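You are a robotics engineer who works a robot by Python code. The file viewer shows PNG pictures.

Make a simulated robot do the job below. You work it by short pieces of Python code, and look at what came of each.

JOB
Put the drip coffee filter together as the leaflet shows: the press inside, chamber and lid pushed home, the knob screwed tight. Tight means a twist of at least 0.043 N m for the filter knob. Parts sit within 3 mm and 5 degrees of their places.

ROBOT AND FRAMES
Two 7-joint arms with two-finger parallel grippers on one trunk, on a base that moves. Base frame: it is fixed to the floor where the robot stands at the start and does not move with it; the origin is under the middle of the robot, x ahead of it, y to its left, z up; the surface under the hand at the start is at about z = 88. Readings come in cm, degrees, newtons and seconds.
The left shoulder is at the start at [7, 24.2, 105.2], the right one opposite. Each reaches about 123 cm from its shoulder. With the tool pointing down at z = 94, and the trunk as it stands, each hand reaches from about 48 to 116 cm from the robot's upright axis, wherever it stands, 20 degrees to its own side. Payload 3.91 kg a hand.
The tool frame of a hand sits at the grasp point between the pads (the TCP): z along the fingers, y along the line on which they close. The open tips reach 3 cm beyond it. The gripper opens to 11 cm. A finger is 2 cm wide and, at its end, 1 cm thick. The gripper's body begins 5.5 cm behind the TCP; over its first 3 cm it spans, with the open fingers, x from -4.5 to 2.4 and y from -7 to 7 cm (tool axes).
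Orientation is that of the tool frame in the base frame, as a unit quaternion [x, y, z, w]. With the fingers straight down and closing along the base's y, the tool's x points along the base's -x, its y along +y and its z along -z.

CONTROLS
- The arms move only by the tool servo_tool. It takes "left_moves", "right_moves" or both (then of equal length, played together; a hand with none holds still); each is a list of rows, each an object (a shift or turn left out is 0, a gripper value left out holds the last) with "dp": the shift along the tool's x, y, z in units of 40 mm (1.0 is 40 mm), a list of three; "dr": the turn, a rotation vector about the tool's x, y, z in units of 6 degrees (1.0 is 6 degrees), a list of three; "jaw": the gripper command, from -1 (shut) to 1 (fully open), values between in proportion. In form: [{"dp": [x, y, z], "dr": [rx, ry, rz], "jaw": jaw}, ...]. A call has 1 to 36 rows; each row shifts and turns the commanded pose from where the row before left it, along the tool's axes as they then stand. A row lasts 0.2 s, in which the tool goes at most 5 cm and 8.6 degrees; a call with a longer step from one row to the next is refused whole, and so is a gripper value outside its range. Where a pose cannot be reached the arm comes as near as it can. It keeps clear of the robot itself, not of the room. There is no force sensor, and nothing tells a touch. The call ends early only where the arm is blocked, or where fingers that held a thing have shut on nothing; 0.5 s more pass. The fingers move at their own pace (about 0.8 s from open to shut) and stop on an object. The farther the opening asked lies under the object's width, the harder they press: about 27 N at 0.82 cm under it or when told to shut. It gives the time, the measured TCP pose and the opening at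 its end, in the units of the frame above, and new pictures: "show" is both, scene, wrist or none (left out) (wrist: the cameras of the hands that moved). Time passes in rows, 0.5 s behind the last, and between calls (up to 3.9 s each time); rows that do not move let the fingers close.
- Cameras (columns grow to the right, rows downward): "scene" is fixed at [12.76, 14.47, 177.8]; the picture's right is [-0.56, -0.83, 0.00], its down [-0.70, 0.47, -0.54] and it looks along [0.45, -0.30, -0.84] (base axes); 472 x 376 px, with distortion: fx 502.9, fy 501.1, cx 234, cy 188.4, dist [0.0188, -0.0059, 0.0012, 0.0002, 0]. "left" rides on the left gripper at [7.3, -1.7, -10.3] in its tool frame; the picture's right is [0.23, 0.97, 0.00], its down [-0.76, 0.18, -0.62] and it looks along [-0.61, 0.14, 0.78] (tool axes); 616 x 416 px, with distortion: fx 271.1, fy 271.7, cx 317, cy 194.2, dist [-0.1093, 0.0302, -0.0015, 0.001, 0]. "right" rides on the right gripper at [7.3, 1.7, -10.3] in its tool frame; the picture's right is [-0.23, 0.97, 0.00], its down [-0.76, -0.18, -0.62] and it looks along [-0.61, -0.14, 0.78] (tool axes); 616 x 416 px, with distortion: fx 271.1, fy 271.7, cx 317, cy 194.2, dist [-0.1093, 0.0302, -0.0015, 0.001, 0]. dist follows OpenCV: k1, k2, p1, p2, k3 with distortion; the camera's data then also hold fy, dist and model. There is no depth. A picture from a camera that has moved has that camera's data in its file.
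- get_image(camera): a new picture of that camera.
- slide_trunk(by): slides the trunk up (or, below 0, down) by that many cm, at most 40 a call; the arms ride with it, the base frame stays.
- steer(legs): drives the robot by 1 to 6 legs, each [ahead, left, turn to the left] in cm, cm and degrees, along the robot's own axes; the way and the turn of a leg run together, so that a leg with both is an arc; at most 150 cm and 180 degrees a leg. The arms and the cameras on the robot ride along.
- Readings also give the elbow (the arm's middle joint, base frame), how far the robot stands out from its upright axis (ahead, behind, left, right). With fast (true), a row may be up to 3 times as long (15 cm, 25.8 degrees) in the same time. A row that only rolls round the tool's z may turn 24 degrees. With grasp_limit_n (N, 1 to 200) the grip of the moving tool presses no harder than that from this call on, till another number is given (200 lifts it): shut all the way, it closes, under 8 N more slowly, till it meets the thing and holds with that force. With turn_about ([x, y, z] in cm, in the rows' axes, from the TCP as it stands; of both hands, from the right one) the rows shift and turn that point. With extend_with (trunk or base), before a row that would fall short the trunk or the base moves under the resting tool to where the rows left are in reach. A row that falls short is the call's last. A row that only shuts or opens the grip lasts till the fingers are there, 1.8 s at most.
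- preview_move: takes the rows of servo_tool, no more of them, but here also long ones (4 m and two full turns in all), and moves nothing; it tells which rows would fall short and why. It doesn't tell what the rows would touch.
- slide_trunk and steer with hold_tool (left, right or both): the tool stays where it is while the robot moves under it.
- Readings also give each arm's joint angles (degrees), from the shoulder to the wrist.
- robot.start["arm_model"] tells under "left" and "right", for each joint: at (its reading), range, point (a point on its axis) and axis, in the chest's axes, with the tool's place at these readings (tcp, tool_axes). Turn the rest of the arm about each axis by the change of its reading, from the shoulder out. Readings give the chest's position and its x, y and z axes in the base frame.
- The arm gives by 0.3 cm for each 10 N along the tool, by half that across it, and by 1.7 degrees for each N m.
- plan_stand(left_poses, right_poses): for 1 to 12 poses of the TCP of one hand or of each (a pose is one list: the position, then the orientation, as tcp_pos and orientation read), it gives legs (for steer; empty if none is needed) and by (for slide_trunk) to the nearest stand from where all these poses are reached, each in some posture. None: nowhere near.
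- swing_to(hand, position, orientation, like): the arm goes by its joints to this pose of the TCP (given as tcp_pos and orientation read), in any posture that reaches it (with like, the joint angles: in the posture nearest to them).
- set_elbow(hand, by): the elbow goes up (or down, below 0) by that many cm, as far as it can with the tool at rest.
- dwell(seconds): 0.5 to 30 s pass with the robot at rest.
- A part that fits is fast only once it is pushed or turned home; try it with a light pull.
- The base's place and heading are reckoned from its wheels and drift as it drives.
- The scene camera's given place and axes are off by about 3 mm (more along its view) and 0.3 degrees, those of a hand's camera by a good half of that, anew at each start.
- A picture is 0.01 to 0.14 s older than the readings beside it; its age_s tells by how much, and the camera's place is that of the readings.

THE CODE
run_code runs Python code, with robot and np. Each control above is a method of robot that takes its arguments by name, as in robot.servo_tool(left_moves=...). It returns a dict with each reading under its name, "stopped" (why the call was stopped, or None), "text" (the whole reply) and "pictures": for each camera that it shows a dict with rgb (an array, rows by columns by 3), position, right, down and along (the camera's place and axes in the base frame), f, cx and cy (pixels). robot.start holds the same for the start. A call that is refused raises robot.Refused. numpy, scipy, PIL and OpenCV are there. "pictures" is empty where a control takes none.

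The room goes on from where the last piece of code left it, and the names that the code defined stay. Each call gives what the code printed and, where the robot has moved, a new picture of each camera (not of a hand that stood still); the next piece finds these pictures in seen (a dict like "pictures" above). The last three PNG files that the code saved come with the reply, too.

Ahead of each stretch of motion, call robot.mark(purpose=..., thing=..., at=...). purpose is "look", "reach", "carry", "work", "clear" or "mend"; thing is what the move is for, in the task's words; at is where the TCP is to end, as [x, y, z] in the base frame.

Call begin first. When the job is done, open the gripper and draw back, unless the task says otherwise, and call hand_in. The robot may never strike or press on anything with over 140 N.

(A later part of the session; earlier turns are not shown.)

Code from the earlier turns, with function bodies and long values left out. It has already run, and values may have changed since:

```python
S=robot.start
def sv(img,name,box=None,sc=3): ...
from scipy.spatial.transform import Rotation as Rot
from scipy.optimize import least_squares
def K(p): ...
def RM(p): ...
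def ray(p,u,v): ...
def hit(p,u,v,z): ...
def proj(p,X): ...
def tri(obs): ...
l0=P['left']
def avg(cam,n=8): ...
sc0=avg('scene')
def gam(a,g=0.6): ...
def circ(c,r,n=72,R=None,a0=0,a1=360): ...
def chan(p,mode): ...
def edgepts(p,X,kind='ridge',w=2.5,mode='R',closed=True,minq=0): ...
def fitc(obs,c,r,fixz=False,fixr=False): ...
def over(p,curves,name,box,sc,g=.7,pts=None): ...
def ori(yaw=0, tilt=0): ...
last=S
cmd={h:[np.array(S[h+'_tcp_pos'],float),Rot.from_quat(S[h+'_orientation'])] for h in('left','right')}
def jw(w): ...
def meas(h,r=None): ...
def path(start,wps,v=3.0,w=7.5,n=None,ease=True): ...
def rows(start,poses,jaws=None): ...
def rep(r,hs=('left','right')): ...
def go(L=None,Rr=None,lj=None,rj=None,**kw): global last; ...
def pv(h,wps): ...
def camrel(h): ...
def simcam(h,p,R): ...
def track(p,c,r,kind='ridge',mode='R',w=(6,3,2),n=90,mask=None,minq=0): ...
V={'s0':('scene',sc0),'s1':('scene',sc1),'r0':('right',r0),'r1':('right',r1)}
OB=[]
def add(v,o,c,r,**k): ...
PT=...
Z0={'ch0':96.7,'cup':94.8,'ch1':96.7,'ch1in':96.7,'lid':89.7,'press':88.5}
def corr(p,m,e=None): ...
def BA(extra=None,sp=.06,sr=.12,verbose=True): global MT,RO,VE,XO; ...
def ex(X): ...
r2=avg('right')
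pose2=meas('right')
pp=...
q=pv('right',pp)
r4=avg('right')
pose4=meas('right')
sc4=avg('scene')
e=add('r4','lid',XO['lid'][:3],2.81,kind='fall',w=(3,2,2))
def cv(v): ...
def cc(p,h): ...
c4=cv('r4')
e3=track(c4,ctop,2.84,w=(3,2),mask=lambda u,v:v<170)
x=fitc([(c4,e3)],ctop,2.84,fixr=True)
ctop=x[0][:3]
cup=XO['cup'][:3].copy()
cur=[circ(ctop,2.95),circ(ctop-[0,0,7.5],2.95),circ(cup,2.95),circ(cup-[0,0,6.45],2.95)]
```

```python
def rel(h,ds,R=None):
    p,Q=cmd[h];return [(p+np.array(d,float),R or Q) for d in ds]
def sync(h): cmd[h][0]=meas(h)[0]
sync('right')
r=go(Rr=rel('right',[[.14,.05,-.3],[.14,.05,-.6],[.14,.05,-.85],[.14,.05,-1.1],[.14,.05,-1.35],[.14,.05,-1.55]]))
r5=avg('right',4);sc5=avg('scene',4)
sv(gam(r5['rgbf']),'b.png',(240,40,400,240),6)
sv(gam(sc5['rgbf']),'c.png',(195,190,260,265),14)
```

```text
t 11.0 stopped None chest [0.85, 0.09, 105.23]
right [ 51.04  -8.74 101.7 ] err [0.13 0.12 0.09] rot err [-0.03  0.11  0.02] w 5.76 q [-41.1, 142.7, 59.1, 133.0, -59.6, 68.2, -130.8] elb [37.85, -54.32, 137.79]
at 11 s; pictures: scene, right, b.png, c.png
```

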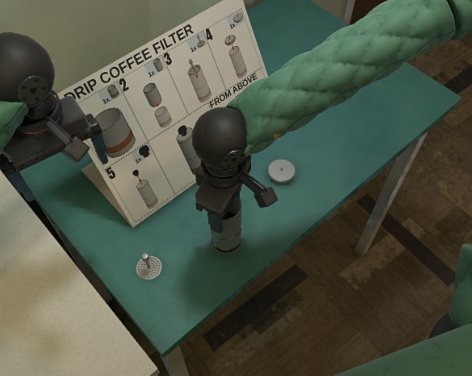

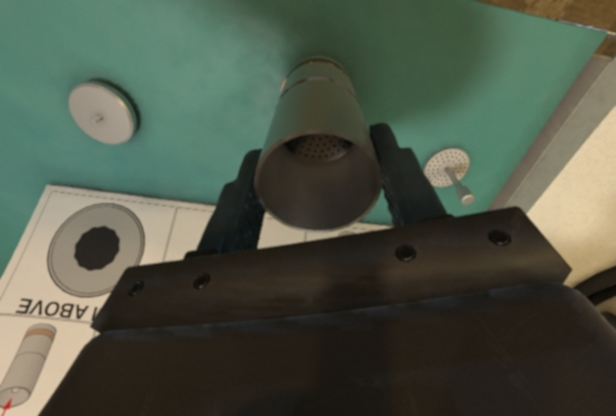

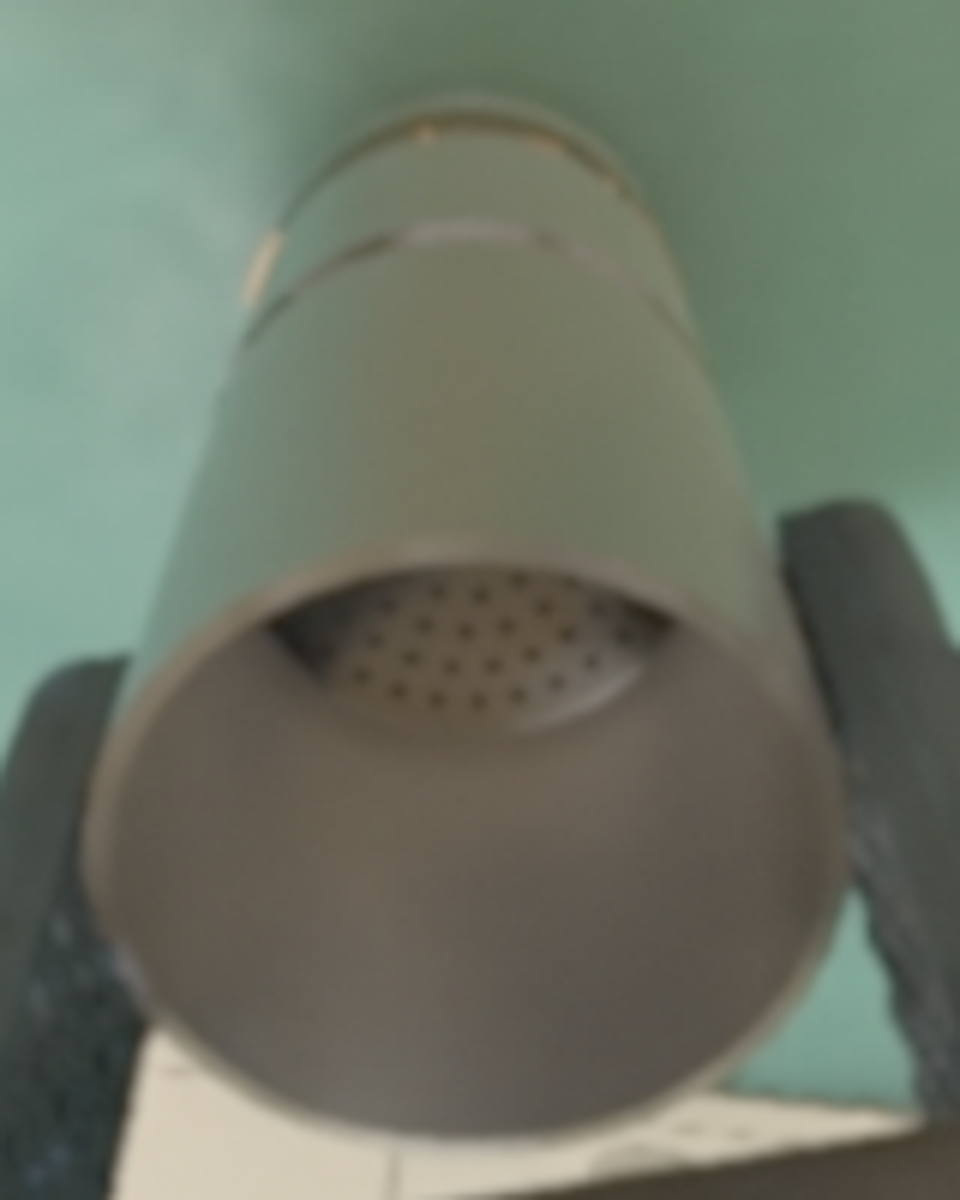

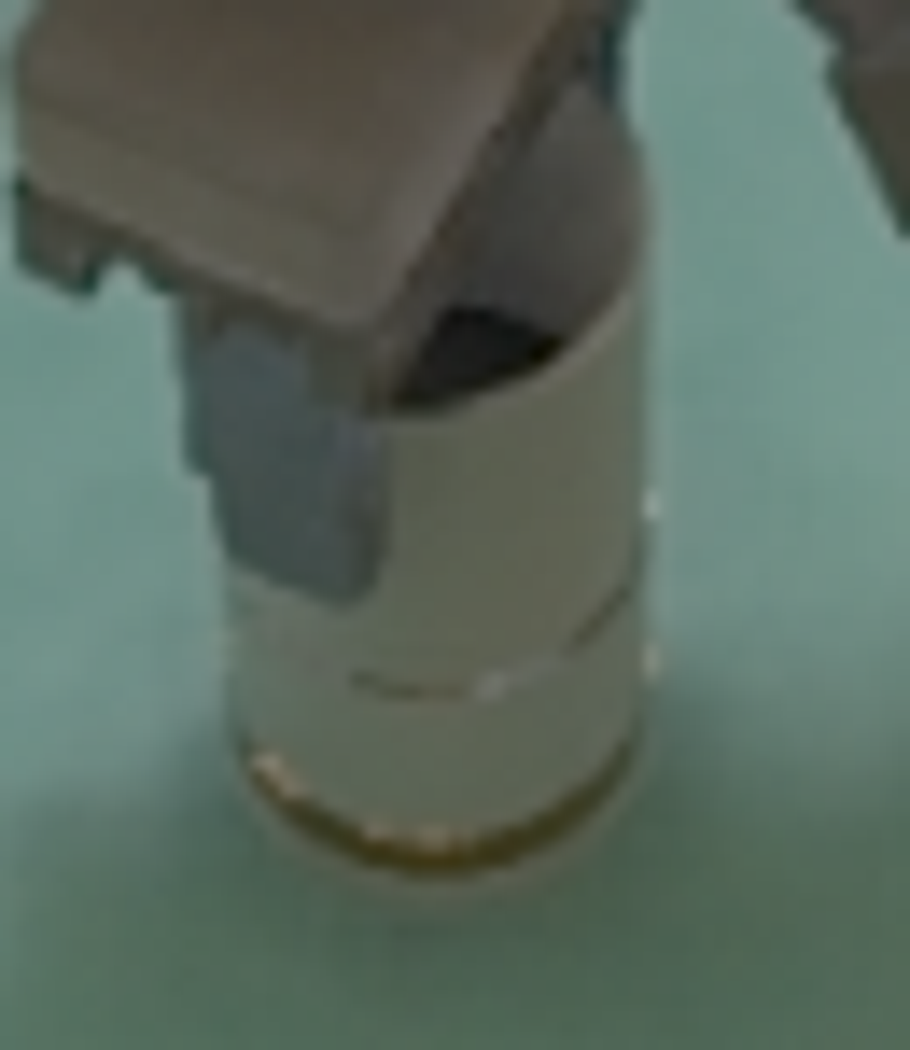

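```python
robot.mark(purpose='work',thing='chamber',at=[51.0,-8.8,101.3])
sync('right')
r=go(Rr=rel('right',[[0,0,-.3],[0,0,-.6],[0,0,-.9],[0,0,-1.2]]))
r6=avg('right',4);sc6=avg('scene',4)
print(r5['position'],r6['position'])
sv(gam(r6['rgbf']),'b.png',(240,40,400,240),6)
sv(gam(sc6['rgbf']),'c.png',(195,190,260,265),14)
```

```text
t 12.0 stopped None chest [0.77, -0.04, 105.16]
right [ 51.06  -8.95 101.08] err [ 0.02 -0.21  0.58] rot err [0.   0.   0.02] w 5.76 q [-41.4, 142.8, 58.6, 133.1, -60.2, 67.7, -130.7] elb [38.25, -54.29, 137.5]
[ 44.04 -11.03 111.92] [ 43.8  -11.   111.28]
at 12 s; pictures: scene, right, b.png, c.png
```

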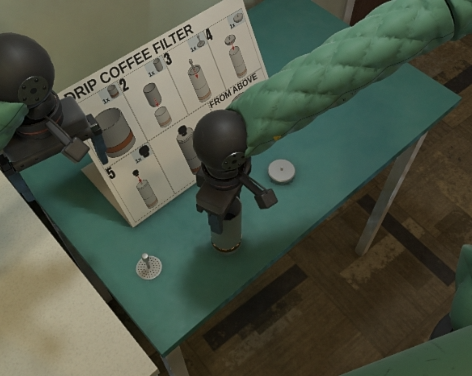

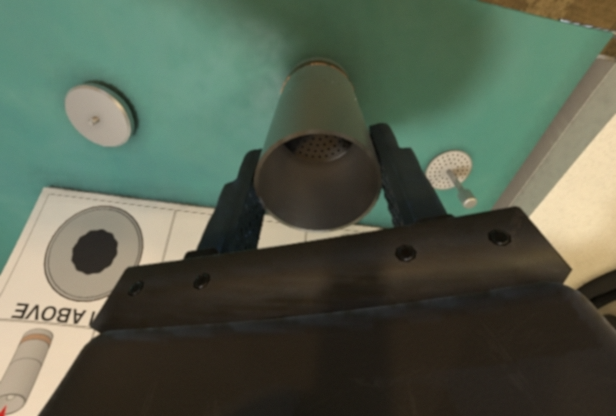

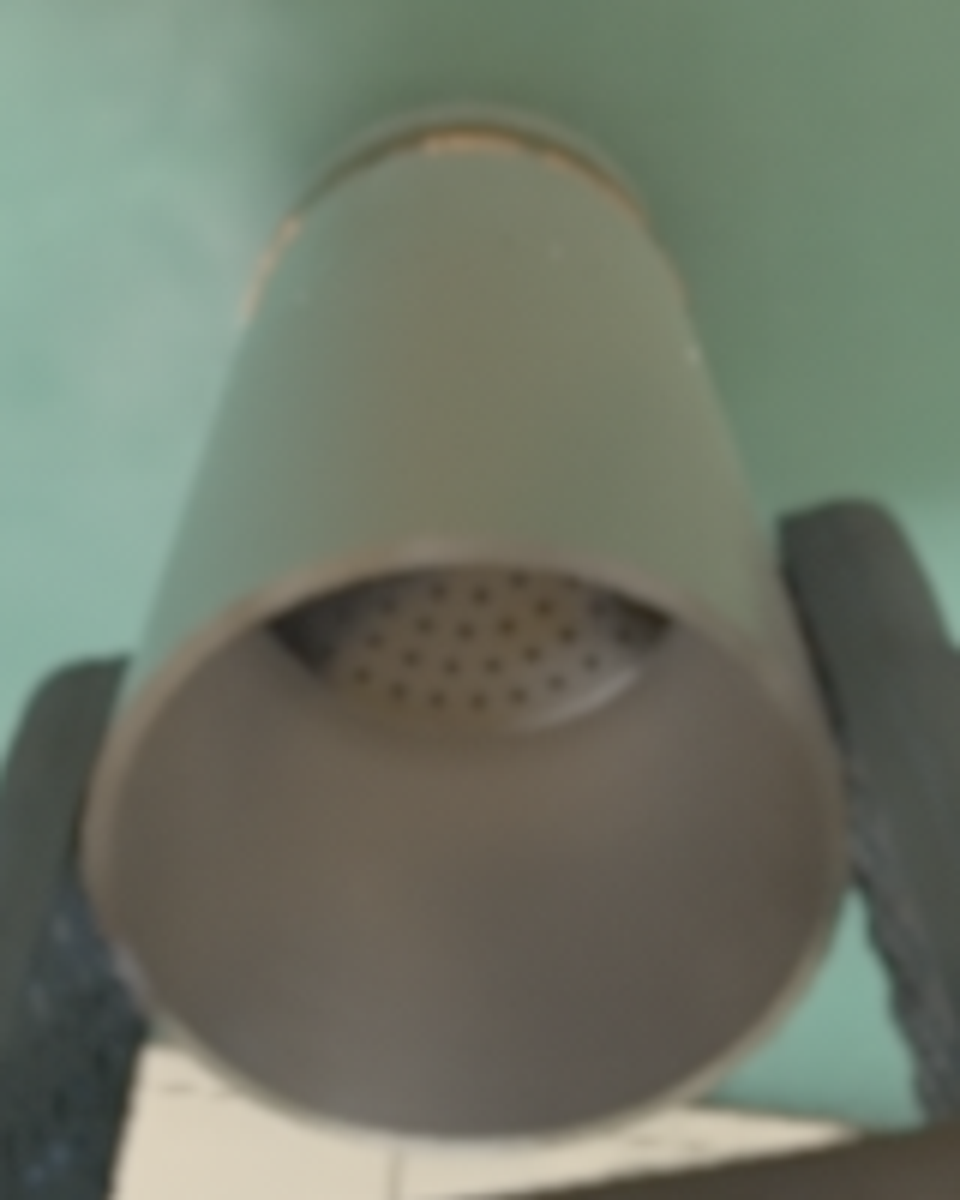

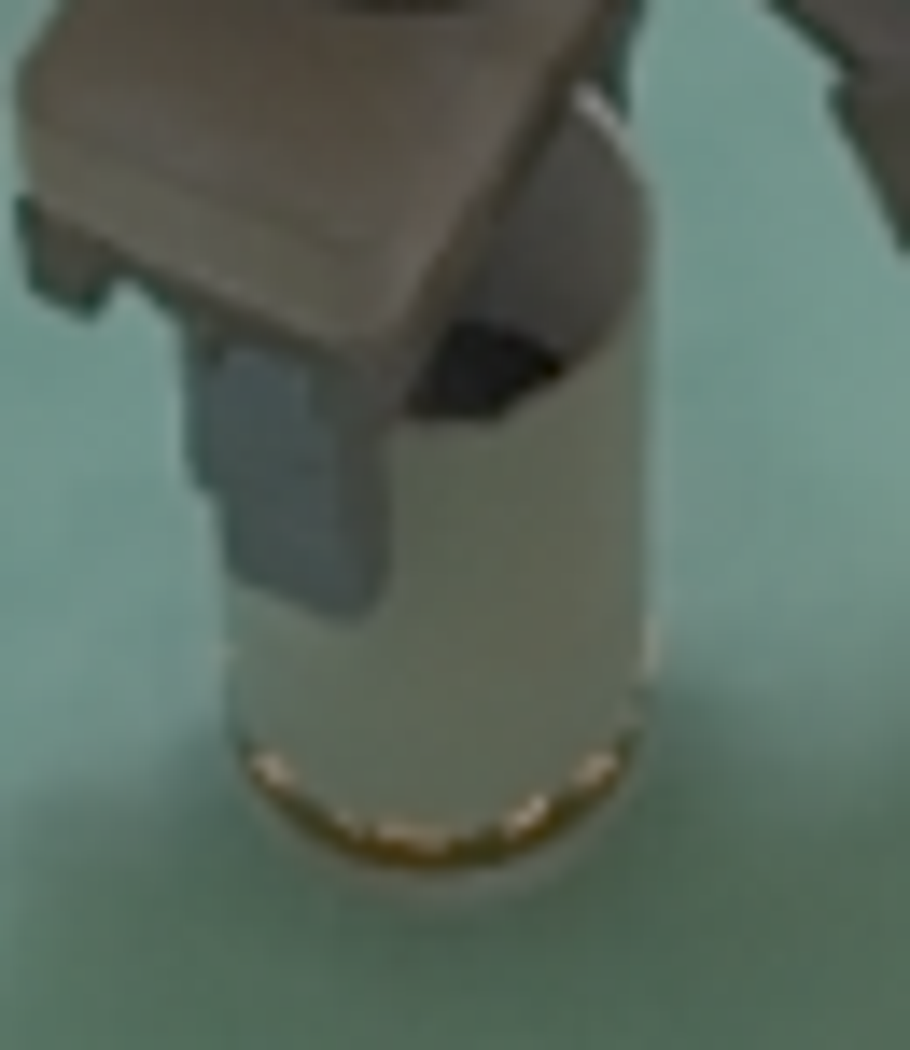

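```python
robot.mark(purpose='work',thing='chamber',at=[51.0,-8.85,101.8])
r=go(Rr=rel('right',[[0,0,.5],[0,0,.95],[0,0,1.25]]))
r7=avg('right',4);sc7=avg('scene',4)
print(r7['position'])
sv(gam(r7['rgbf']),'b.png',(240,40,400,240),6)
sv(gam(sc7['rgbf']),'c.png',(195,190,260,265),14)
```

```text
t 13.0 stopped None chest [0.97, 0.05, 105.11]
right [ 51.08  -8.87 101.65] err [ 0.04 -0.13 -0.1 ] rot err [-0.03  0.11  0.02] w 5.76 q [-40.9, 142.7, 58.9, 133.0, -59.5, 68.2, -130.9] elb [38.14, -54.5, 137.84]
[ 43.96 -11.06 111.86]
at 13 s; pictures: scene, right, b.png, c.png
```

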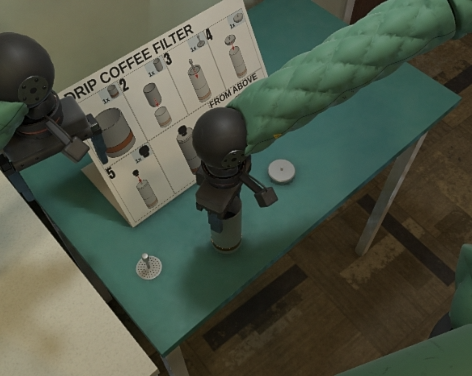

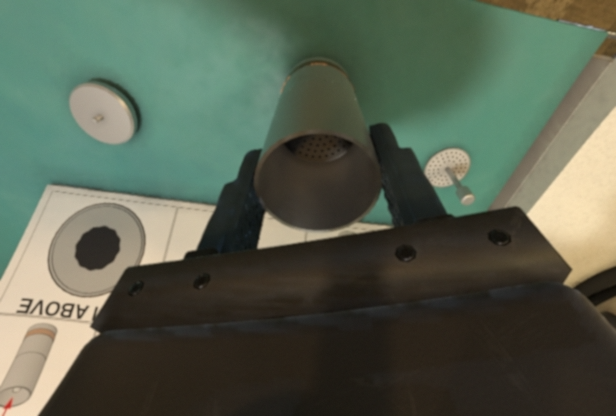

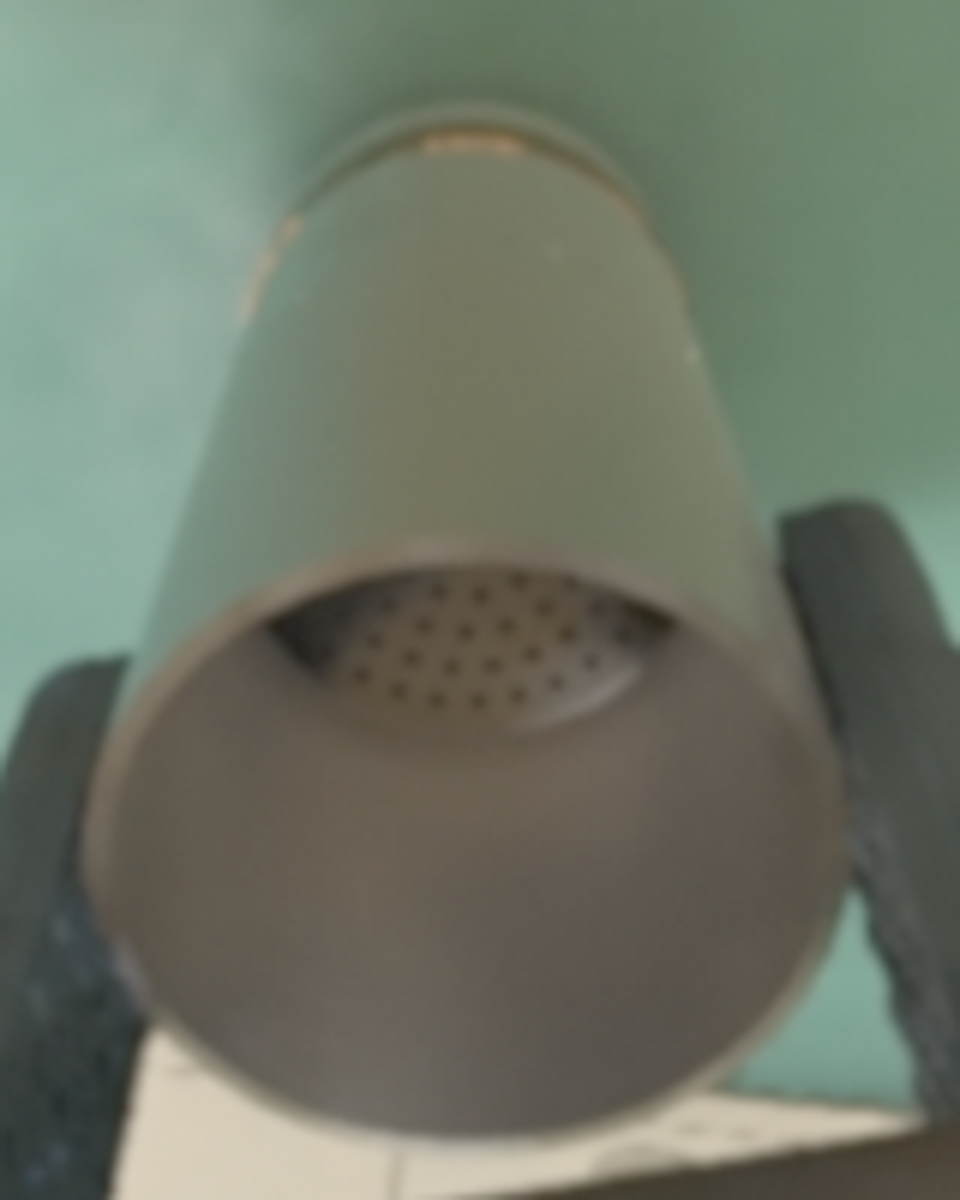

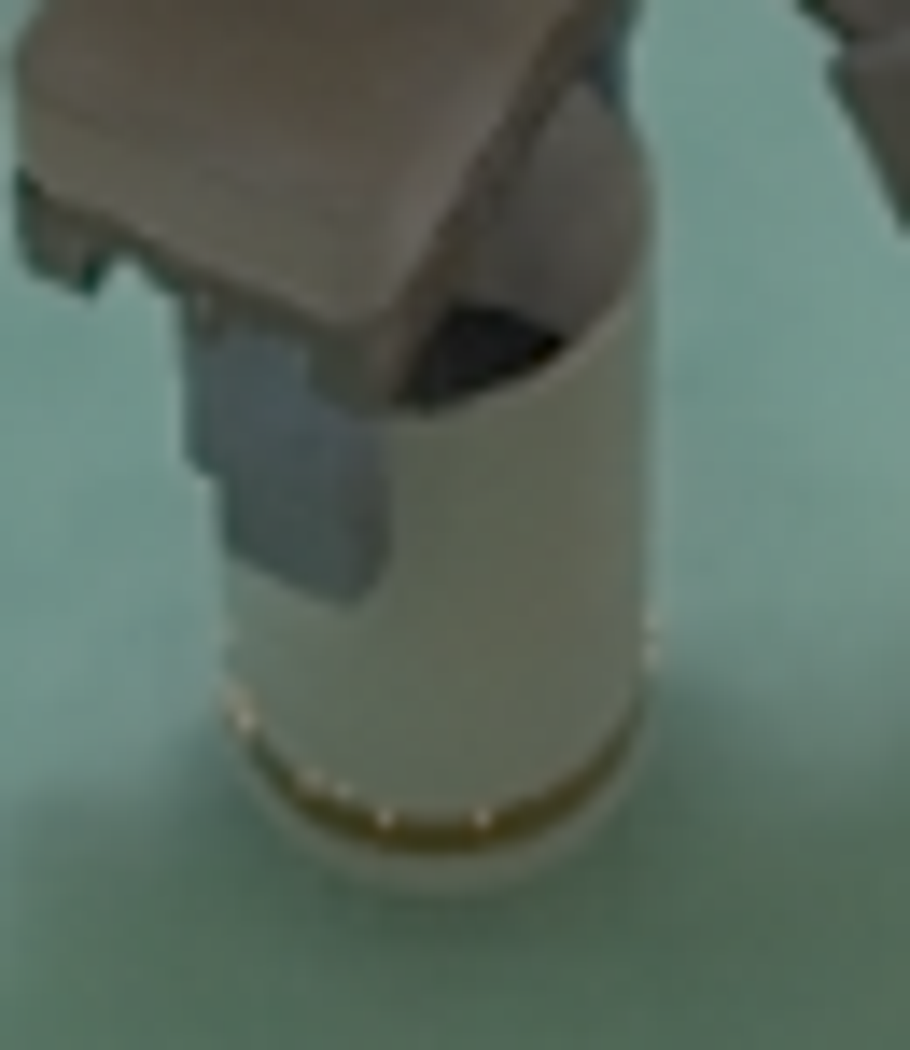

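```python
def plane(p,a,b):
    n=np.cross(ray(p,*a),ray(p,*b));n/=np.linalg.norm(n);return n,n@p['position']
def hitp(p,uv,pl):
    d=ray(p,*uv);return p['position']+d*(pl[1]-pl[0]@p['position'])/(pl[0]@d)
S0=cc(sc0,'scene')
pl=plane(S0,(0,170),(158,370))
print('counter edge',hitp(l0,(378,0),pl),hitp(l0,(338,238),pl))
print('kettle',hit(l0,480,140,100),hit(l0,560,60,100),hit(l0,480,140,110))
# leaflet plane
cl=tri([(S0,50+415/5-.5,1137/5-.5),(l0,265,47)])[0];m1=tri([(S0,50+491/5-.5,707/5-.5),(l0,590/4-.5,535/4-.5)])[0]
cl=hit(S0,50+415/5-.5,1137/5-.5,88.33);cr=XO['lc'][:3]
n=np.cross(cr-cl,m1-cl);n/=np.linalg.norm(n);LP=(n,n@cl);print(cl,cr,m1,n,np.linalg.norm(cr-cl))
print('top edge',hitp(S0,(222,0),LP),hitp(S0,(60,91),LP),'right edge',hitp(S0,(243,0),LP))
def side(az,pitch):
    # tool z heads to azimuth az, pitched down; tool x up
    z=np.array([np.cos(np.radians(az))*np.cos(np.radians(pitch)),np.sin(np.radians(az))*np.cos(np.radians(pitch)),-np.sin(np.radians(pitch))])
    y=np.cross(z,[0,0,1]);y/=np.linalg.norm(y);x=np.cross(y,z);return Rot.from_matrix(np.c_[x,y,z])
AM=S['arm_model']
def fk(h,q,r=None):
    r=r or last;m=AM[h];R=np.eye(3);t=np.zeros(3);pts=[]
    for i in range(7):
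        p=np.array(m['point'][i]);pts.append(R@p+t)
        Q=Rot.from_rotvec(np.array(m['axis'][i])*np.radians(q[i]-m['at'][i])).as_matrix()
        t=t+R@(p-Q@p);R=R@Q
    pts.append(R@np.array(m['tcp'])+t)
    C=np.array(r['chest axes']).T;o=np.array(r['chest position'])
    return np.array(pts)@C.T+o,Rot.from_matrix(C@R@np.array(m['tool_axes']).T)
a,b=fk('right',last['right_joint angles']);print(a[-1],b.as_quat(),a[3])
for yaw,az in((60,-70),(60,-50)):
    pv('left',[([54.56,6.5,99],ori(yaw)),([54.56,6.5,95.5],ori(yaw)),([54.5,6.5,110.5],ori(yaw)),([51,-8.9,110.5],ori(yaw)),([51,-8.9,101],ori(yaw)),([51,-8.9,107],ori(yaw)),([48,0,105],side(az,45)),([48,0,97],side(az,15)),([51,-8,96],side(az,15))])
```

```text
counter edge [55.24163944 16.93423399 90.94502995] [90.29419242 22.03175239 93.86799798]
kettle [ 64.87053359  31.11511344 100.        ] [ 55.23070026  34.06475758 100.        ] [ 61.50713919  23.27445893 110.        ]
[64.0222356  4.9902732 88.33     ] [ 69.66790766 -36.57603813  88.3281869 ] [ 71.77444609  -4.78654164 101.1555692 ] [-0.88758885 -0.12057461  0.44457598] 41.94796602650636
top edge [ 82.46384245 -29.13160915 115.8940895 ] [ 77.68283644   5.97112088 115.86918988] right edge [ 82.1989765  -33.82621953 114.09205138]
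[ 50.38109142  -8.68159319 102.12071338] [-0.25830692  0.9660592  -0.00171681  0.00205025] [ 38.1293618  -54.18536275 137.95483837]
left hand would fall short: row 4, 5, 6, 7, 8, 9 (row 4: the arm would meet the other arm; short by 14.0 cm and 0.0 degrees; another posture of the arm reaches the last pose; with extend_with the robot looks for a place from which the rows are in reach)
left hand would fall short: row 4, 5, 6, 7, 8, 9 (row 4: the arm would meet the other arm; short by 14.0 cm and 0.0 degrees; the last pose is in reach with the trunk moved by 10.0 cm; with extend_with the robot looks for a place from which the rows are in reach)
at 13 s; pictures: scene
```

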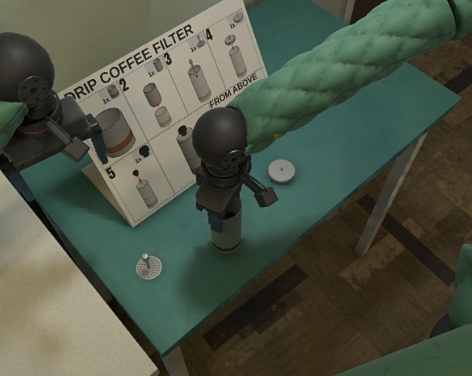

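```python
l1=avg('left',6)
sv(gam(l1['rgbf']),'a.png',(416,0,616,300),5)
for z in (92,94):
    print(z,[np.round(hit(l1,*q,z),1) for q in [(477,140),(490,108),(520,80),(560,68),(600,75),(490,170)]])
for q in [(500,140),(485,150),(560,215),(612,220),(562,50),(590,255)]:
    print(q,[np.round(hit(l1,*q,z),1) for z in (100,105,110,115)])
```

```text
92 [array([67.6, 37.2, 92. ]), array([62.8, 36.3, 92. ]), array([58.4, 38. , 92. ]), array([55.7, 42.3, 92. ]), array([55.1, 48.3, 92. ]), array([71.7, 42.4, 92. ])]
94 [array([66.9, 35.7, 94. ]), array([62.4, 34.8, 94. ]), array([58.3, 36.4, 94. ]), array([55.7, 40.4, 94. ]), array([55.1, 46.1, 94. ]), array([70.8, 40.6, 94. ])]
(500, 140) [array([ 64.2,  33.7, 100. ]), array([ 62.6,  29.3, 105. ]), array([ 61.1,  25. , 110. ]), array([ 59.5,  20.6, 115. ])]
(485, 150) [array([ 65.8,  32.7, 100. ]), array([ 63.9,  28.5, 105. ]), array([ 62.1,  24.3, 110. ]), array([ 60.2,  20.2, 115. ])]
(560, 215) [array([ 72.4,  50.8, 100. ]), array([ 69.3,  43.2, 105. ]), array([ 66.2,  35.7, 110. ]), array([ 63.1,  28.1, 115. ])]
(612, 220) [array([ 71.4,  60.2, 100. ]), array([ 68.5,  50.9, 105. ]), array([ 65.6,  41.6, 110. ]), array([ 62.7,  32.2, 115. ])]
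(562, 50) [array([ 54.4,  33.9, 100. ]), array([ 54.6,  29.5, 105. ]), array([ 54.9,  25.1, 110. ]), array([ 55.2,  20.7, 115. ])]
(590, 255) [array([ 79.1,  64.3, 100. ]), array([ 74.7,  54.2, 105. ]), array([ 70.4,  44.1, 110. ]), array([ 66.,  34., 115.])]
at 13 s; pictures: a.png
```

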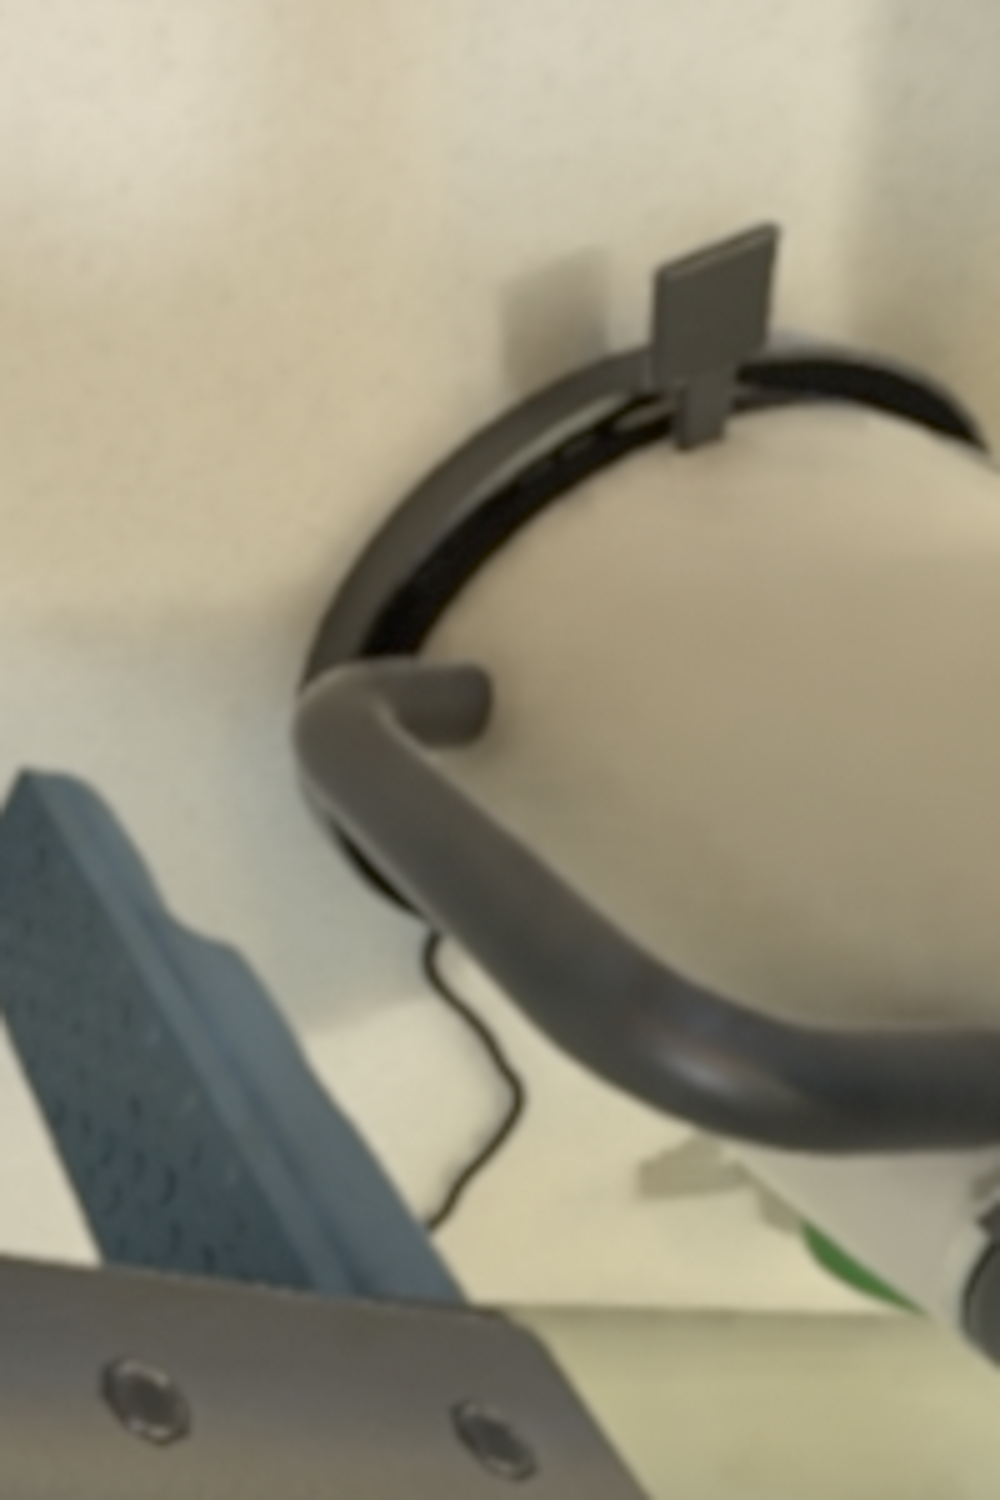

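```python
def fkc(h,q):
    a,R=fk(h,q);return a[-1]+FO[h],R,a
FO={h:meas(h)[0]-fk(h,last[h+'_joint angles'])[0][-1] for h in('left','right')};print(FO)
def ikstep(h,q,p,R,it=4):
    q=np.array(q,float);rg=np.array(AM[h]['range'])
    for _ in range(it):
        a,Q,_p=fkc(h,q);e=np.r_[p-a,(R*Q.inv()).as_rotvec()*20]
        J=np.zeros((6,7))
        for i in range(7):
            d=q.copy();d[i]+=.1;a2,Q2,_p=fkc(h,d);J[:,i]=np.r_[a2-a,(Q2*Q.inv()).as_rotvec()*20]/.1
        free=np.ones(7,bool)
        for k in range(3):
            dq=np.zeros(7);dq[free]=np.linalg.pinv(J[:,free],1e-3)@e
            bad=((q+dq>rg[:,1])&(dq>0))|((q+dq<rg[:,0])&(dq<0))
            if not bad.any():break
            free&=~bad
        q=q+dq
    return q,np.linalg.norm(e)
def sim(h,q,start,wps):
    for w in wps:
        for p,R in path(start,[w],v=3,w=8,ease=False): q,e=ikstep(h,q,p,R,3)
        a=fkc(h,q)[2];print(np.round(w[0],1),np.round(q),'elb',np.round(a[3],1),'wr',np.round(a[5],1),round(e,2));start=(np.array(w[0],float),w[1])
    return q
q=sim('right',S['right_joint angles'],meas('right',S),[([57.8,-20.5,107],ori(25)),([58.62,-17.6,102.5],ori(30)),([61.8,-10.1,95.8],ori(30)),([51,-9,103.2],ori(30))])
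LW=[([54.56,6.5,99],ori(45)),([54.56,6.5,95.5],ori(45)),([54.5,6.5,110.5],ori(45)),([51,-8.9,110.5],ori(45)),([51,-8.9,101],ori(45)),([51,-8.9,107],ori(45)),([48,0,105],side(-70,45)),([48,0,98],side(-70,25)),([51,-8,96],side(-70,25))]
print('left as is');q=sim('left',last['left_joint angles'],meas('left'),LW)
def ikelb(h,p,R,ez,q0):
    rg=np.array(AM[h]['range'])
    def res(q):
        a,Q,pts=fkc(h,q);return np.r_[a-p,(Q*R.inv()).as_rotvec()*20,(pts[3][2]-ez)*.1]
    s=least_squares(res,np.clip(q0,rg[:,0]+1,rg[:,1]-1),bounds=(rg[:,0],rg[:,1]));return s.x,s.cost
for ez in (130,140):
    q,c=ikelb('left',np.array(LW[0][0]),LW[0][1],ez,last['left_joint angles']);print('ez',ez,c)
    sim('left',q,(np.array(LW[0][0]),LW[0][1]),LW)
```

```text
{'left': array([ 0.69464178, -0.24129259, -0.41648106]), 'right': array([ 0.69890858, -0.18840681, -0.47071338])}
[ 57.8 -20.5 107. ] [ -26.  139.   40.  125.  -52.   69. -149.] elb [ 28. -58. 142.] wr [ 57.1 -20.3 126.5] 0.0
[ 58.6 -17.6 102.5] [ -31.  142.   41.  126.  -55.   64. -150.] elb [ 32.1 -55.5 141.7] wr [ 57.9 -17.4 122. ] 0.0
[ 61.8 -10.1  95.8] [ -45.  147.   50.  123.  -63.   63. -141.] elb [ 42.2 -51.  136.6] wr [ 61.1  -9.9 115.3] 0.0
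[ 51.   -9.  103.2] [ -36.  144.   55.  132.  -55.   66. -135.] elb [ 35.7 -53.  141.1] wr [ 50.3  -8.8 122.7] 0.0
left as is
[54.6  6.5 99. ] [ 92.  39. -75. 129. -78. 102. -43.] elb [ 51.5  55.6 107.7] wr [ 53.9   6.7 118.4] 0.0
[54.6  6.5 95.5] [ 90.  39. -77. 130. -82. 100. -44.] elb [ 51.4  55.9 105.7] wr [ 53.9   6.7 114.9] 0.0
[ 54.5   6.5 110.5] [100.  37. -70. 124. -68. 107. -43.] elb [ 51.6  54.2 114.2] wr [ 53.8   6.7 129.9] 0.0
[ 51.   -8.9 110.5] [103.  20. -73. 118. -69. 103. -32.] elb [ 57.8  39.3 117.7] wr [ 50.3  -8.7 129.9] 0.0
[ 51.   -8.9 101. ] [ 97.  20. -78. 123. -77.  98. -31.] elb [ 58.7  40.  112.2] wr [ 50.3  -8.7 120.4] 0.0
[ 51.   -8.9 107. ] [101.  20. -75. 120. -71. 101. -32.] elb [ 58.2  39.6 115.7] wr [ 50.3  -8.7 126.4] 0.0
[ 48   0 105] [ 88.  46. -66. 144. -95.  65.  32.] elb [ 47.5  60.8 105.2] wr [ 42.7  12.9 118.9] 0.0
[48  0 98] [  71.   51.  -67.  144. -107.   43.   21.] elb [42.2 64.5 94.7] wr [ 46.1  16.2 107.2] 3.51
[51 -8 96] [  68.   39.  -69.  143. -130.   51.   37.] elb [48.5 56.1 89.7] wr [ 44.4   8.4 104.5] 0.0
ez 130 1.3017864062855927e-22
[54.6  6.5 99. ] [ 125.   37. -111.  129.  -67.   75.  -52.] elb [ 44.8  54.6 130. ] wr [ 53.9   6.7 118.4] 0.0
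[54.6  6.5 95.5] [ 123.   37. -113.  130.  -70.   73.  -50.] elb [ 46.   54.2 128.6] wr [ 53.9   6.7 114.9] 0.0
[ 54.5   6.5 110.5] [ 132.   38. -105.  124.  -57.   83.  -56.] elb [ 41.3  55.  134.1] wr [ 53.8   6.7 129.9] 0.0
[ 51.   -8.9 110.5] [ 131.   21. -102.  118.  -53.   77.  -46.] elb [ 46.6  40.5 138.8] wr [ 50.3  -8.7 129.9] 0.0
[ 51.   -8.9 101. ] [ 127.   19. -107.  123.  -61.   70.  -42.] elb [ 49.5  39.  135.8] wr [ 50.3  -8.7 120.4] 0.0
[ 51.   -8.9 107. ] [ 130.   20. -103.  120.  -56.   74.  -45.] elb [ 47.6  40.  137.8] wr [ 50.3  -8.7 126.4] 0.0
[ 48   0 105] [ 140.   44. -120.  144.  -86.   27.   33.] elb [ 35.4  59.5 135.4] wr [ 42.7  12.9 118.9] 0.01
[48  0 98] [ 117.   51. -116.  144. -124.   15.   48.] elb [ 40.8  64.2 120.3] wr [ 46.1  16.2 107.2] 3.51
[51 -8 96] [  98.   42.  -99.  143. -144.   34.   63.] elb [ 49.6  57.8 110.6] wr [ 44.4   8.4 104.5] 0.0
ez 140 2.270287874240645e-28
[54.6  6.5 99. ] [ 139.   31. -127.  129.  -59.   62.  -59.] elb [ 40.1  49.8 140. ] wr [ 53.9   6.7 118.4] 0.0
[54.6  6.5 95.5] [ 137.   30. -129.  130.  -62.   59.  -57.] elb [ 41.7  48.9 139. ] wr [ 53.9   6.7 114.9] 0.0
[ 54.5   6.5 110.5] [ 146.   33. -121.  124.  -49.   72.  -64.] elb [ 35.4  51.5 142.7] wr [ 53.8   6.7 129.9] 0.0
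[ 51.   -8.9 110.5] [ 144.   17. -114.  118.  -44.   67.  -55.] elb [ 39.5  37.2 146.8] wr [ 50.3  -8.7 129.9] 0.0
[ 51.   -8.9 101. ] [ 140.   14. -119.  123.  -50.   58.  -51.] elb [ 42.8  34.4 144.8] wr [ 50.3  -8.7 120.4] 0.0
[ 51.   -8.9 107. ] [ 143.   16. -116.  120.  -46.   64.  -54.] elb [ 40.7  36.3 146.1] wr [ 50.3  -8.7 126.4] 0.0
[ 48   0 105] [ 160.   29. -142.  144.  -48.    4.   -1.] elb [ 26.5  49.  149.5] wr [ 42.7  12.9 118.9] 0.0
[48  0 98] [ 137.   40. -138.  144.  -36.  -10.  -34.] elb [ 38.5  57.2 134.9] wr [ 46.1  16.2 107.2] 3.51
[51 -8 96] [ 138.   22. -139.  143.  -27.  -30.  -34.] elb [ 43.7  42.9 140.8] wr [ 44.4   8.4 104.5] 0.0
at 13 s; pictures: none, as the robot has not moved
```

```python
robot.mark(purpose='clear',thing='chamber',at=[51.05,-8.85,106])
p0=cmd['right'][0].copy();Q=cmd['right'][1]
r=go(Rr=rel('right',[[0,0,-.35],[0,0,-.62],[0,0,-.62],[0,0,-.62]]),rj=[0,0,0,8.4])
robot.mark(purpose='reach',thing='lid',at=[58.16,-27.56,95])
pp=path(cmd['right'],[([51.05,-8.85,105.6],ori(30)),([52.3,-12.5,107],ori(28)),([56.3,-22,105],ori(20)),([58.16,-27.56,99],ori(15)),([58.16,-27.56,95],ori(15))],v=3.0)
print([np.round(p,1) for p,_ in pp])
r=go(Rr=pp)
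qL,c=ikelb('left',np.array([54.56,6.5,100.5]),ori(60),139,last['left_joint angles']);print(qL,c)
q0=np.array(last['left_joint angles'])
for s in np.linspace(0,1,9):
    a,Q,pts=fkc('left',q0+(qL-q0)*s);print(np.round(a,1),np.round(Q.apply([0,0,1]),2),np.round(pts[3],1))
```

```text
t 14.1 stopped None chest [0.98, 0.06, 105.12]
right [ 51.13  -8.84 101.17] err [ 0.09 -0.1   0.04] rot err [-0.17  0.19  0.02] w 8.39 q [-41.2, 143.0, 58.6, 133.0, -60.0, 67.8, -130.7] elb [38.08, -54.24, 137.89]
[array([ 51. ,  -8.8, 103.3]), array([ 51.1,  -8.9, 105.7]), array([ 51.9, -11.5, 106.9]), array([ 53. , -14.3, 106.9]), array([ 54.2, -17. , 106.5]), array([ 55.4, -19.7, 105.8]), array([ 56.3, -22.1, 105. ]), array([ 57.2, -24.6, 103.4]), array([ 57.9, -26.8, 101.1]), array([ 58.2, -27.6,  98.6]), array([ 58.2, -27.6,  96.3]), array([ 58.2, -27.6,  95. ])]
t 17.7 stopped None chest [0.82, -0.13, 105.13]
right [ 58.21 -27.55  94.77] err [ 0.05  0.01 -0.23] rot err [-0.08 -0.24  0.29] w 8.39 q [-42.1, 123.6, 45.9, 129.7, -72.5, 73.5, -134.3] elb [30.79, -67.7, 127.11]
[ 138.31232858   32.63349999 -123.75771989  128.34878009  -58.83326682
   65.34278696  -43.43688688] 7.006675674882743e-22
[ 62.8  11.8 116.4] [ 0.01  0.   -1.  ] [ 50.7  55.4 113.3]
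[ 61.3   8.6 114.8] [ 0.02  0.01 -1.  ] [ 50.5  54.7 116.8]
[ 59.9   6.2 112.9] [ 0.02  0.01 -1.  ] [ 49.9  54.  120.2]
[ 58.6   4.5 110.8] [ 0.02  0.01 -1.  ] [ 49.   53.4 123.6]
[ 57.4   3.6 108.5] [ 0.02  0.02 -1.  ] [ 47.8  52.8 126.9]
[ 56.4   3.4 106.3] [ 0.01  0.02 -1.  ] [ 46.3  52.2 130.1]
[ 55.7   3.8 104.1] [ 0.    0.02 -1.  ] [ 44.5  51.7 133.2]
[ 55.    4.9 102.2] [-0.    0.01 -1.  ] [ 42.4  51.3 136.2]
[ 54.6   6.5 100.5] [ 0. -0. -1.] [ 40.   50.9 139. ]
at 18 s; pictures: scene, right
```

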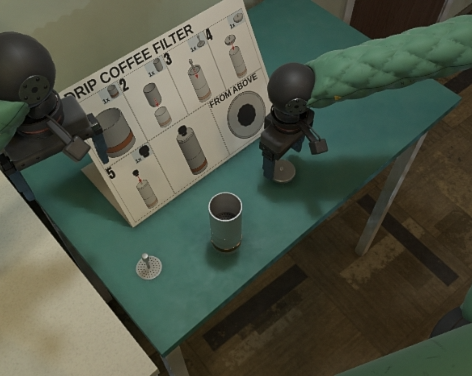

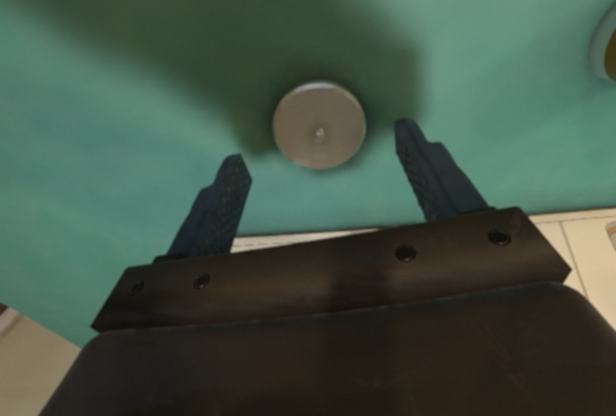

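```python
sc8=avg('scene');V['s8']=('scene',sc8);Z0['ch2']=101.45
add('s8','ch2',[50.9,-9.2,101.9],2.85,w=(3,2,2))
robot.mark(purpose='reach',thing='press',at=[54.56,6.5,95.5])
last=robot.swing_to(hand='left',position=[54.56,6.5,100.5],orientation=[float(x) for x in ori(60).as_quat()],like=[float(x) for x in qL])
cmd['left']=[np.array([54.56,6.5,100.5]),ori(60)];rep(last);print(last['text'])
```

```text
s8 ch2 [ 51.    -9.35 101.9 ] 2.863 0.1 90
t 21.6 stopped None chest [0.67, -0.13, 105.02]
left [ 54.67   6.45 100.49] err [ 0.11 -0.05 -0.01] rot err [0.4  0.23 0.  ] w 11.02 q [139.0, 32.2, -124.4, 128.5, -58.6, 64.8, -43.6] elb [39.65, 50.29, 139.87]
right [ 58.23 -27.58  94.81] err [ 0.07 -0.02 -0.19] rot err [-0.08 -0.24  0.29] w 8.39 q [-42.1, 123.7, 45.9, 129.5, -72.4, 73.5, -134.4] elb [30.79, -67.7, 127.11]
time: 21.6
left_tcp_pos: [54.67, 6.45, 100.49]
left_orientation: [-0.5, 0.866, 0.004, 0.0]
left_grip_width: 11.02
left_joint angles: [139.0, 32.2, -124.4, 128.5, -58.6, 64.8, -43.6]
left_elbow: [39.65, 50.29, 139.87]
right_tcp_pos: [58.23, -27.58, 94.81]
right_orientation: [-0.133, 0.991, -0.001, 0.002]
right_grip_width: 8.39
right_joint angles: [-42.1, 123.7, 45.9, 129.5, -72.4, 73.5, -134.4]
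right_elbow: [30.79, -67.7, 127.11]
trunk travel left (down, up): [-49.7, 44.3]
robot x, y, heading: [0.14, -0.32, -0.1]
stands out: [64.2, 27.0, 59.6, 77.4]
chest position: [0.67, -0.13, 105.02]
chest axes: [[1.0, 0.0, -0.0076], [0.0, 1.0, 0.0015], [0.0076, -0.0015, 1.0]]
at 22 s; pictures: scene, left
```

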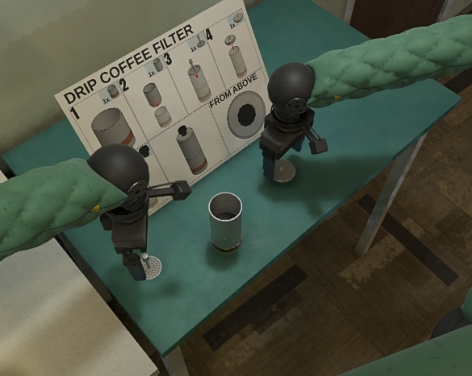

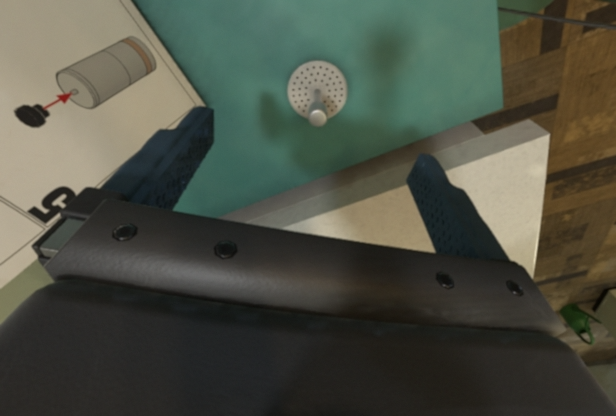

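```python
l2=avg('left');V['l2']=('left',l2);poseL2=meas('left');r8=avg('right');V['r8']=('right',r8);pose8=meas('right')
e=add('l2','press',XO['press'][:3],2.42,kind='fall',w=(4,2,2),mask=lambda u,v:v<113)
e2=add('l2','ptop',XO['ptop'][:3],.6,kind='fall',w=(4,2,2),n=40);Z0['ptop']=93.58
OB[:]=[x for x in OB if x[:2]!=('r4','lid')]
PT+=[('s0','cnt',158.5,371),('l2','cnt',549,134)]
def ex(X): return [(X['ch0'][2]-X['ch1'][2])/.02,(X['ch0'][3]-X['cup'][3])/.02,(X['ptop'][0]-X['press'][0])/.03,(X['ptop'][1]-X['press'][1])/.03,(X['press'][2]-.2-X['tc'][2])/.1,(X['lc'][2]-.15-X['tc'][2])/.2,(X['ch2'][2]-X['ch1'][2]-5.2)/.07]
BA(ex,verbose=False)
over(cv('l2'),[circ(XO['ptop'][:3]-[0,0,1.2],.62)],'a.png',(277,50,357,135),12,pts=np.r_[e,e2])
# finger outline on its +x face, in tool axes
def totool(p,pose,uv,ax,val):
    o=pose[1].inv().apply(p['position']-pose[0]);d=pose[1].inv().apply(ray(p,*uv));return np.round(o+d*(val-o[ax])/d[ax],2)
c2=cv('r2')
for q in [(982,303),(1045,288),(1080,297),(1150,408),(1215,410),(1299,520)]:
    print(q,totool(c2,pose2,(200+q[0]/5-.5,60+q[1]/5-.5),0,1.0))
for q in [(982,303),(993,460)]: print(q,totool(c2,pose2,(200+q[0]/5-.5,60+q[1]/5-.5),1,4.3))
for q in [(190,474),(240,590)]: print(q,totool(c2,pose2,(200+q[0]/5-.5,60+q[1]/5-.5),1,-4.3))
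sc9=avg('scene');sv(gam(sc9['rgbf']),'b.png',(90,190,190,290),10)
sv(gam(sc0['rgbf'],.5),'c.png',(340,0,460,90),10)
```

```text
l2 press [54.49  6.28 88.37] 2.481 0.086 69
l2 ptop [54.52  6.38 93.58] 0.588 0.186 38

cost 9.120284546570755
scene [-0.17  0.09  0.41 -0.08 -0.1   0.  ] [0.22 0.22 0.34 0.13 0.13 0.14]
right [-0.1   0.05 -0.3   0.01 -0.05  0.03] [0.11 0.11 0.21 0.12 0.12 0.11]
left [ 0.02  0.    0.26 -0.04  0.03 -0.05] [0.12 0.11 0.22 0.14 0.13 0.14]
r0 [-0.   -0.01 -0.01 -0.04  0.    0.03]
r1 [-0.01 -0.02  0.02 -0.01  0.03 -0.01]
r2 [ 0.01  0.04  0.02  0.08 -0.02 -0.05]
r4 [-0.   -0.02 -0.01 -0.04  0.01 -0.01]
l2 [-0.    0.01 -0.01  0.03 -0.01  0.04]
r8 [ 0. -0.  0. -0.  0. -0.]
ch0 [ 58.74 -17.28  96.44   2.83] [0.15 0.13 0.22]
ch1 [ 61.7  -10.29  96.44   2.85] [0.16 0.13 0.22]
ch2 [ 51.11  -9.03 101.64   2.85] [0.15 0.13 0.23]
cnt [36.23 14.29 90.86  2.8 ] [0.17 0.19 0.26]
cup [50.93 -8.97 94.81  2.83] [0.13 0.12 0.23]
lc [ 69.54 -36.62  88.54   2.8 ] [0.22 0.18 0.28]
lid [ 58.06 -27.62  89.54   2.81] [0.16 0.13 0.25]
press [54.48  6.38 88.58  2.42] [0.13 0.15 0.24]
ptop [54.49  6.39 93.81  0.57] [0.13 0.15 0.23]
tc [ 51.64 -76.07  88.39   2.8 ] [0.23 0.3  0.26]
(982, 303) [1.   4.41 2.89]
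(1045, 288) [1.   5.09 2.94]
(1080, 297) [1.   5.35 2.58]
(1150, 408) [1.   5.27 0.19]
(1215, 410) [ 1.    5.76 -0.04]
(1299, 520) [ 1.    5.76 -1.83]
(982, 303) [1.26 4.3  2.35]
(993, 460) [-0.55  4.3   2.29]
(190, 474) [ 1.15 -4.3   2.53]
(240, 590) [-0.38 -4.3   2.43]
at 22 s; pictures: a.png, b.png, c.png
```

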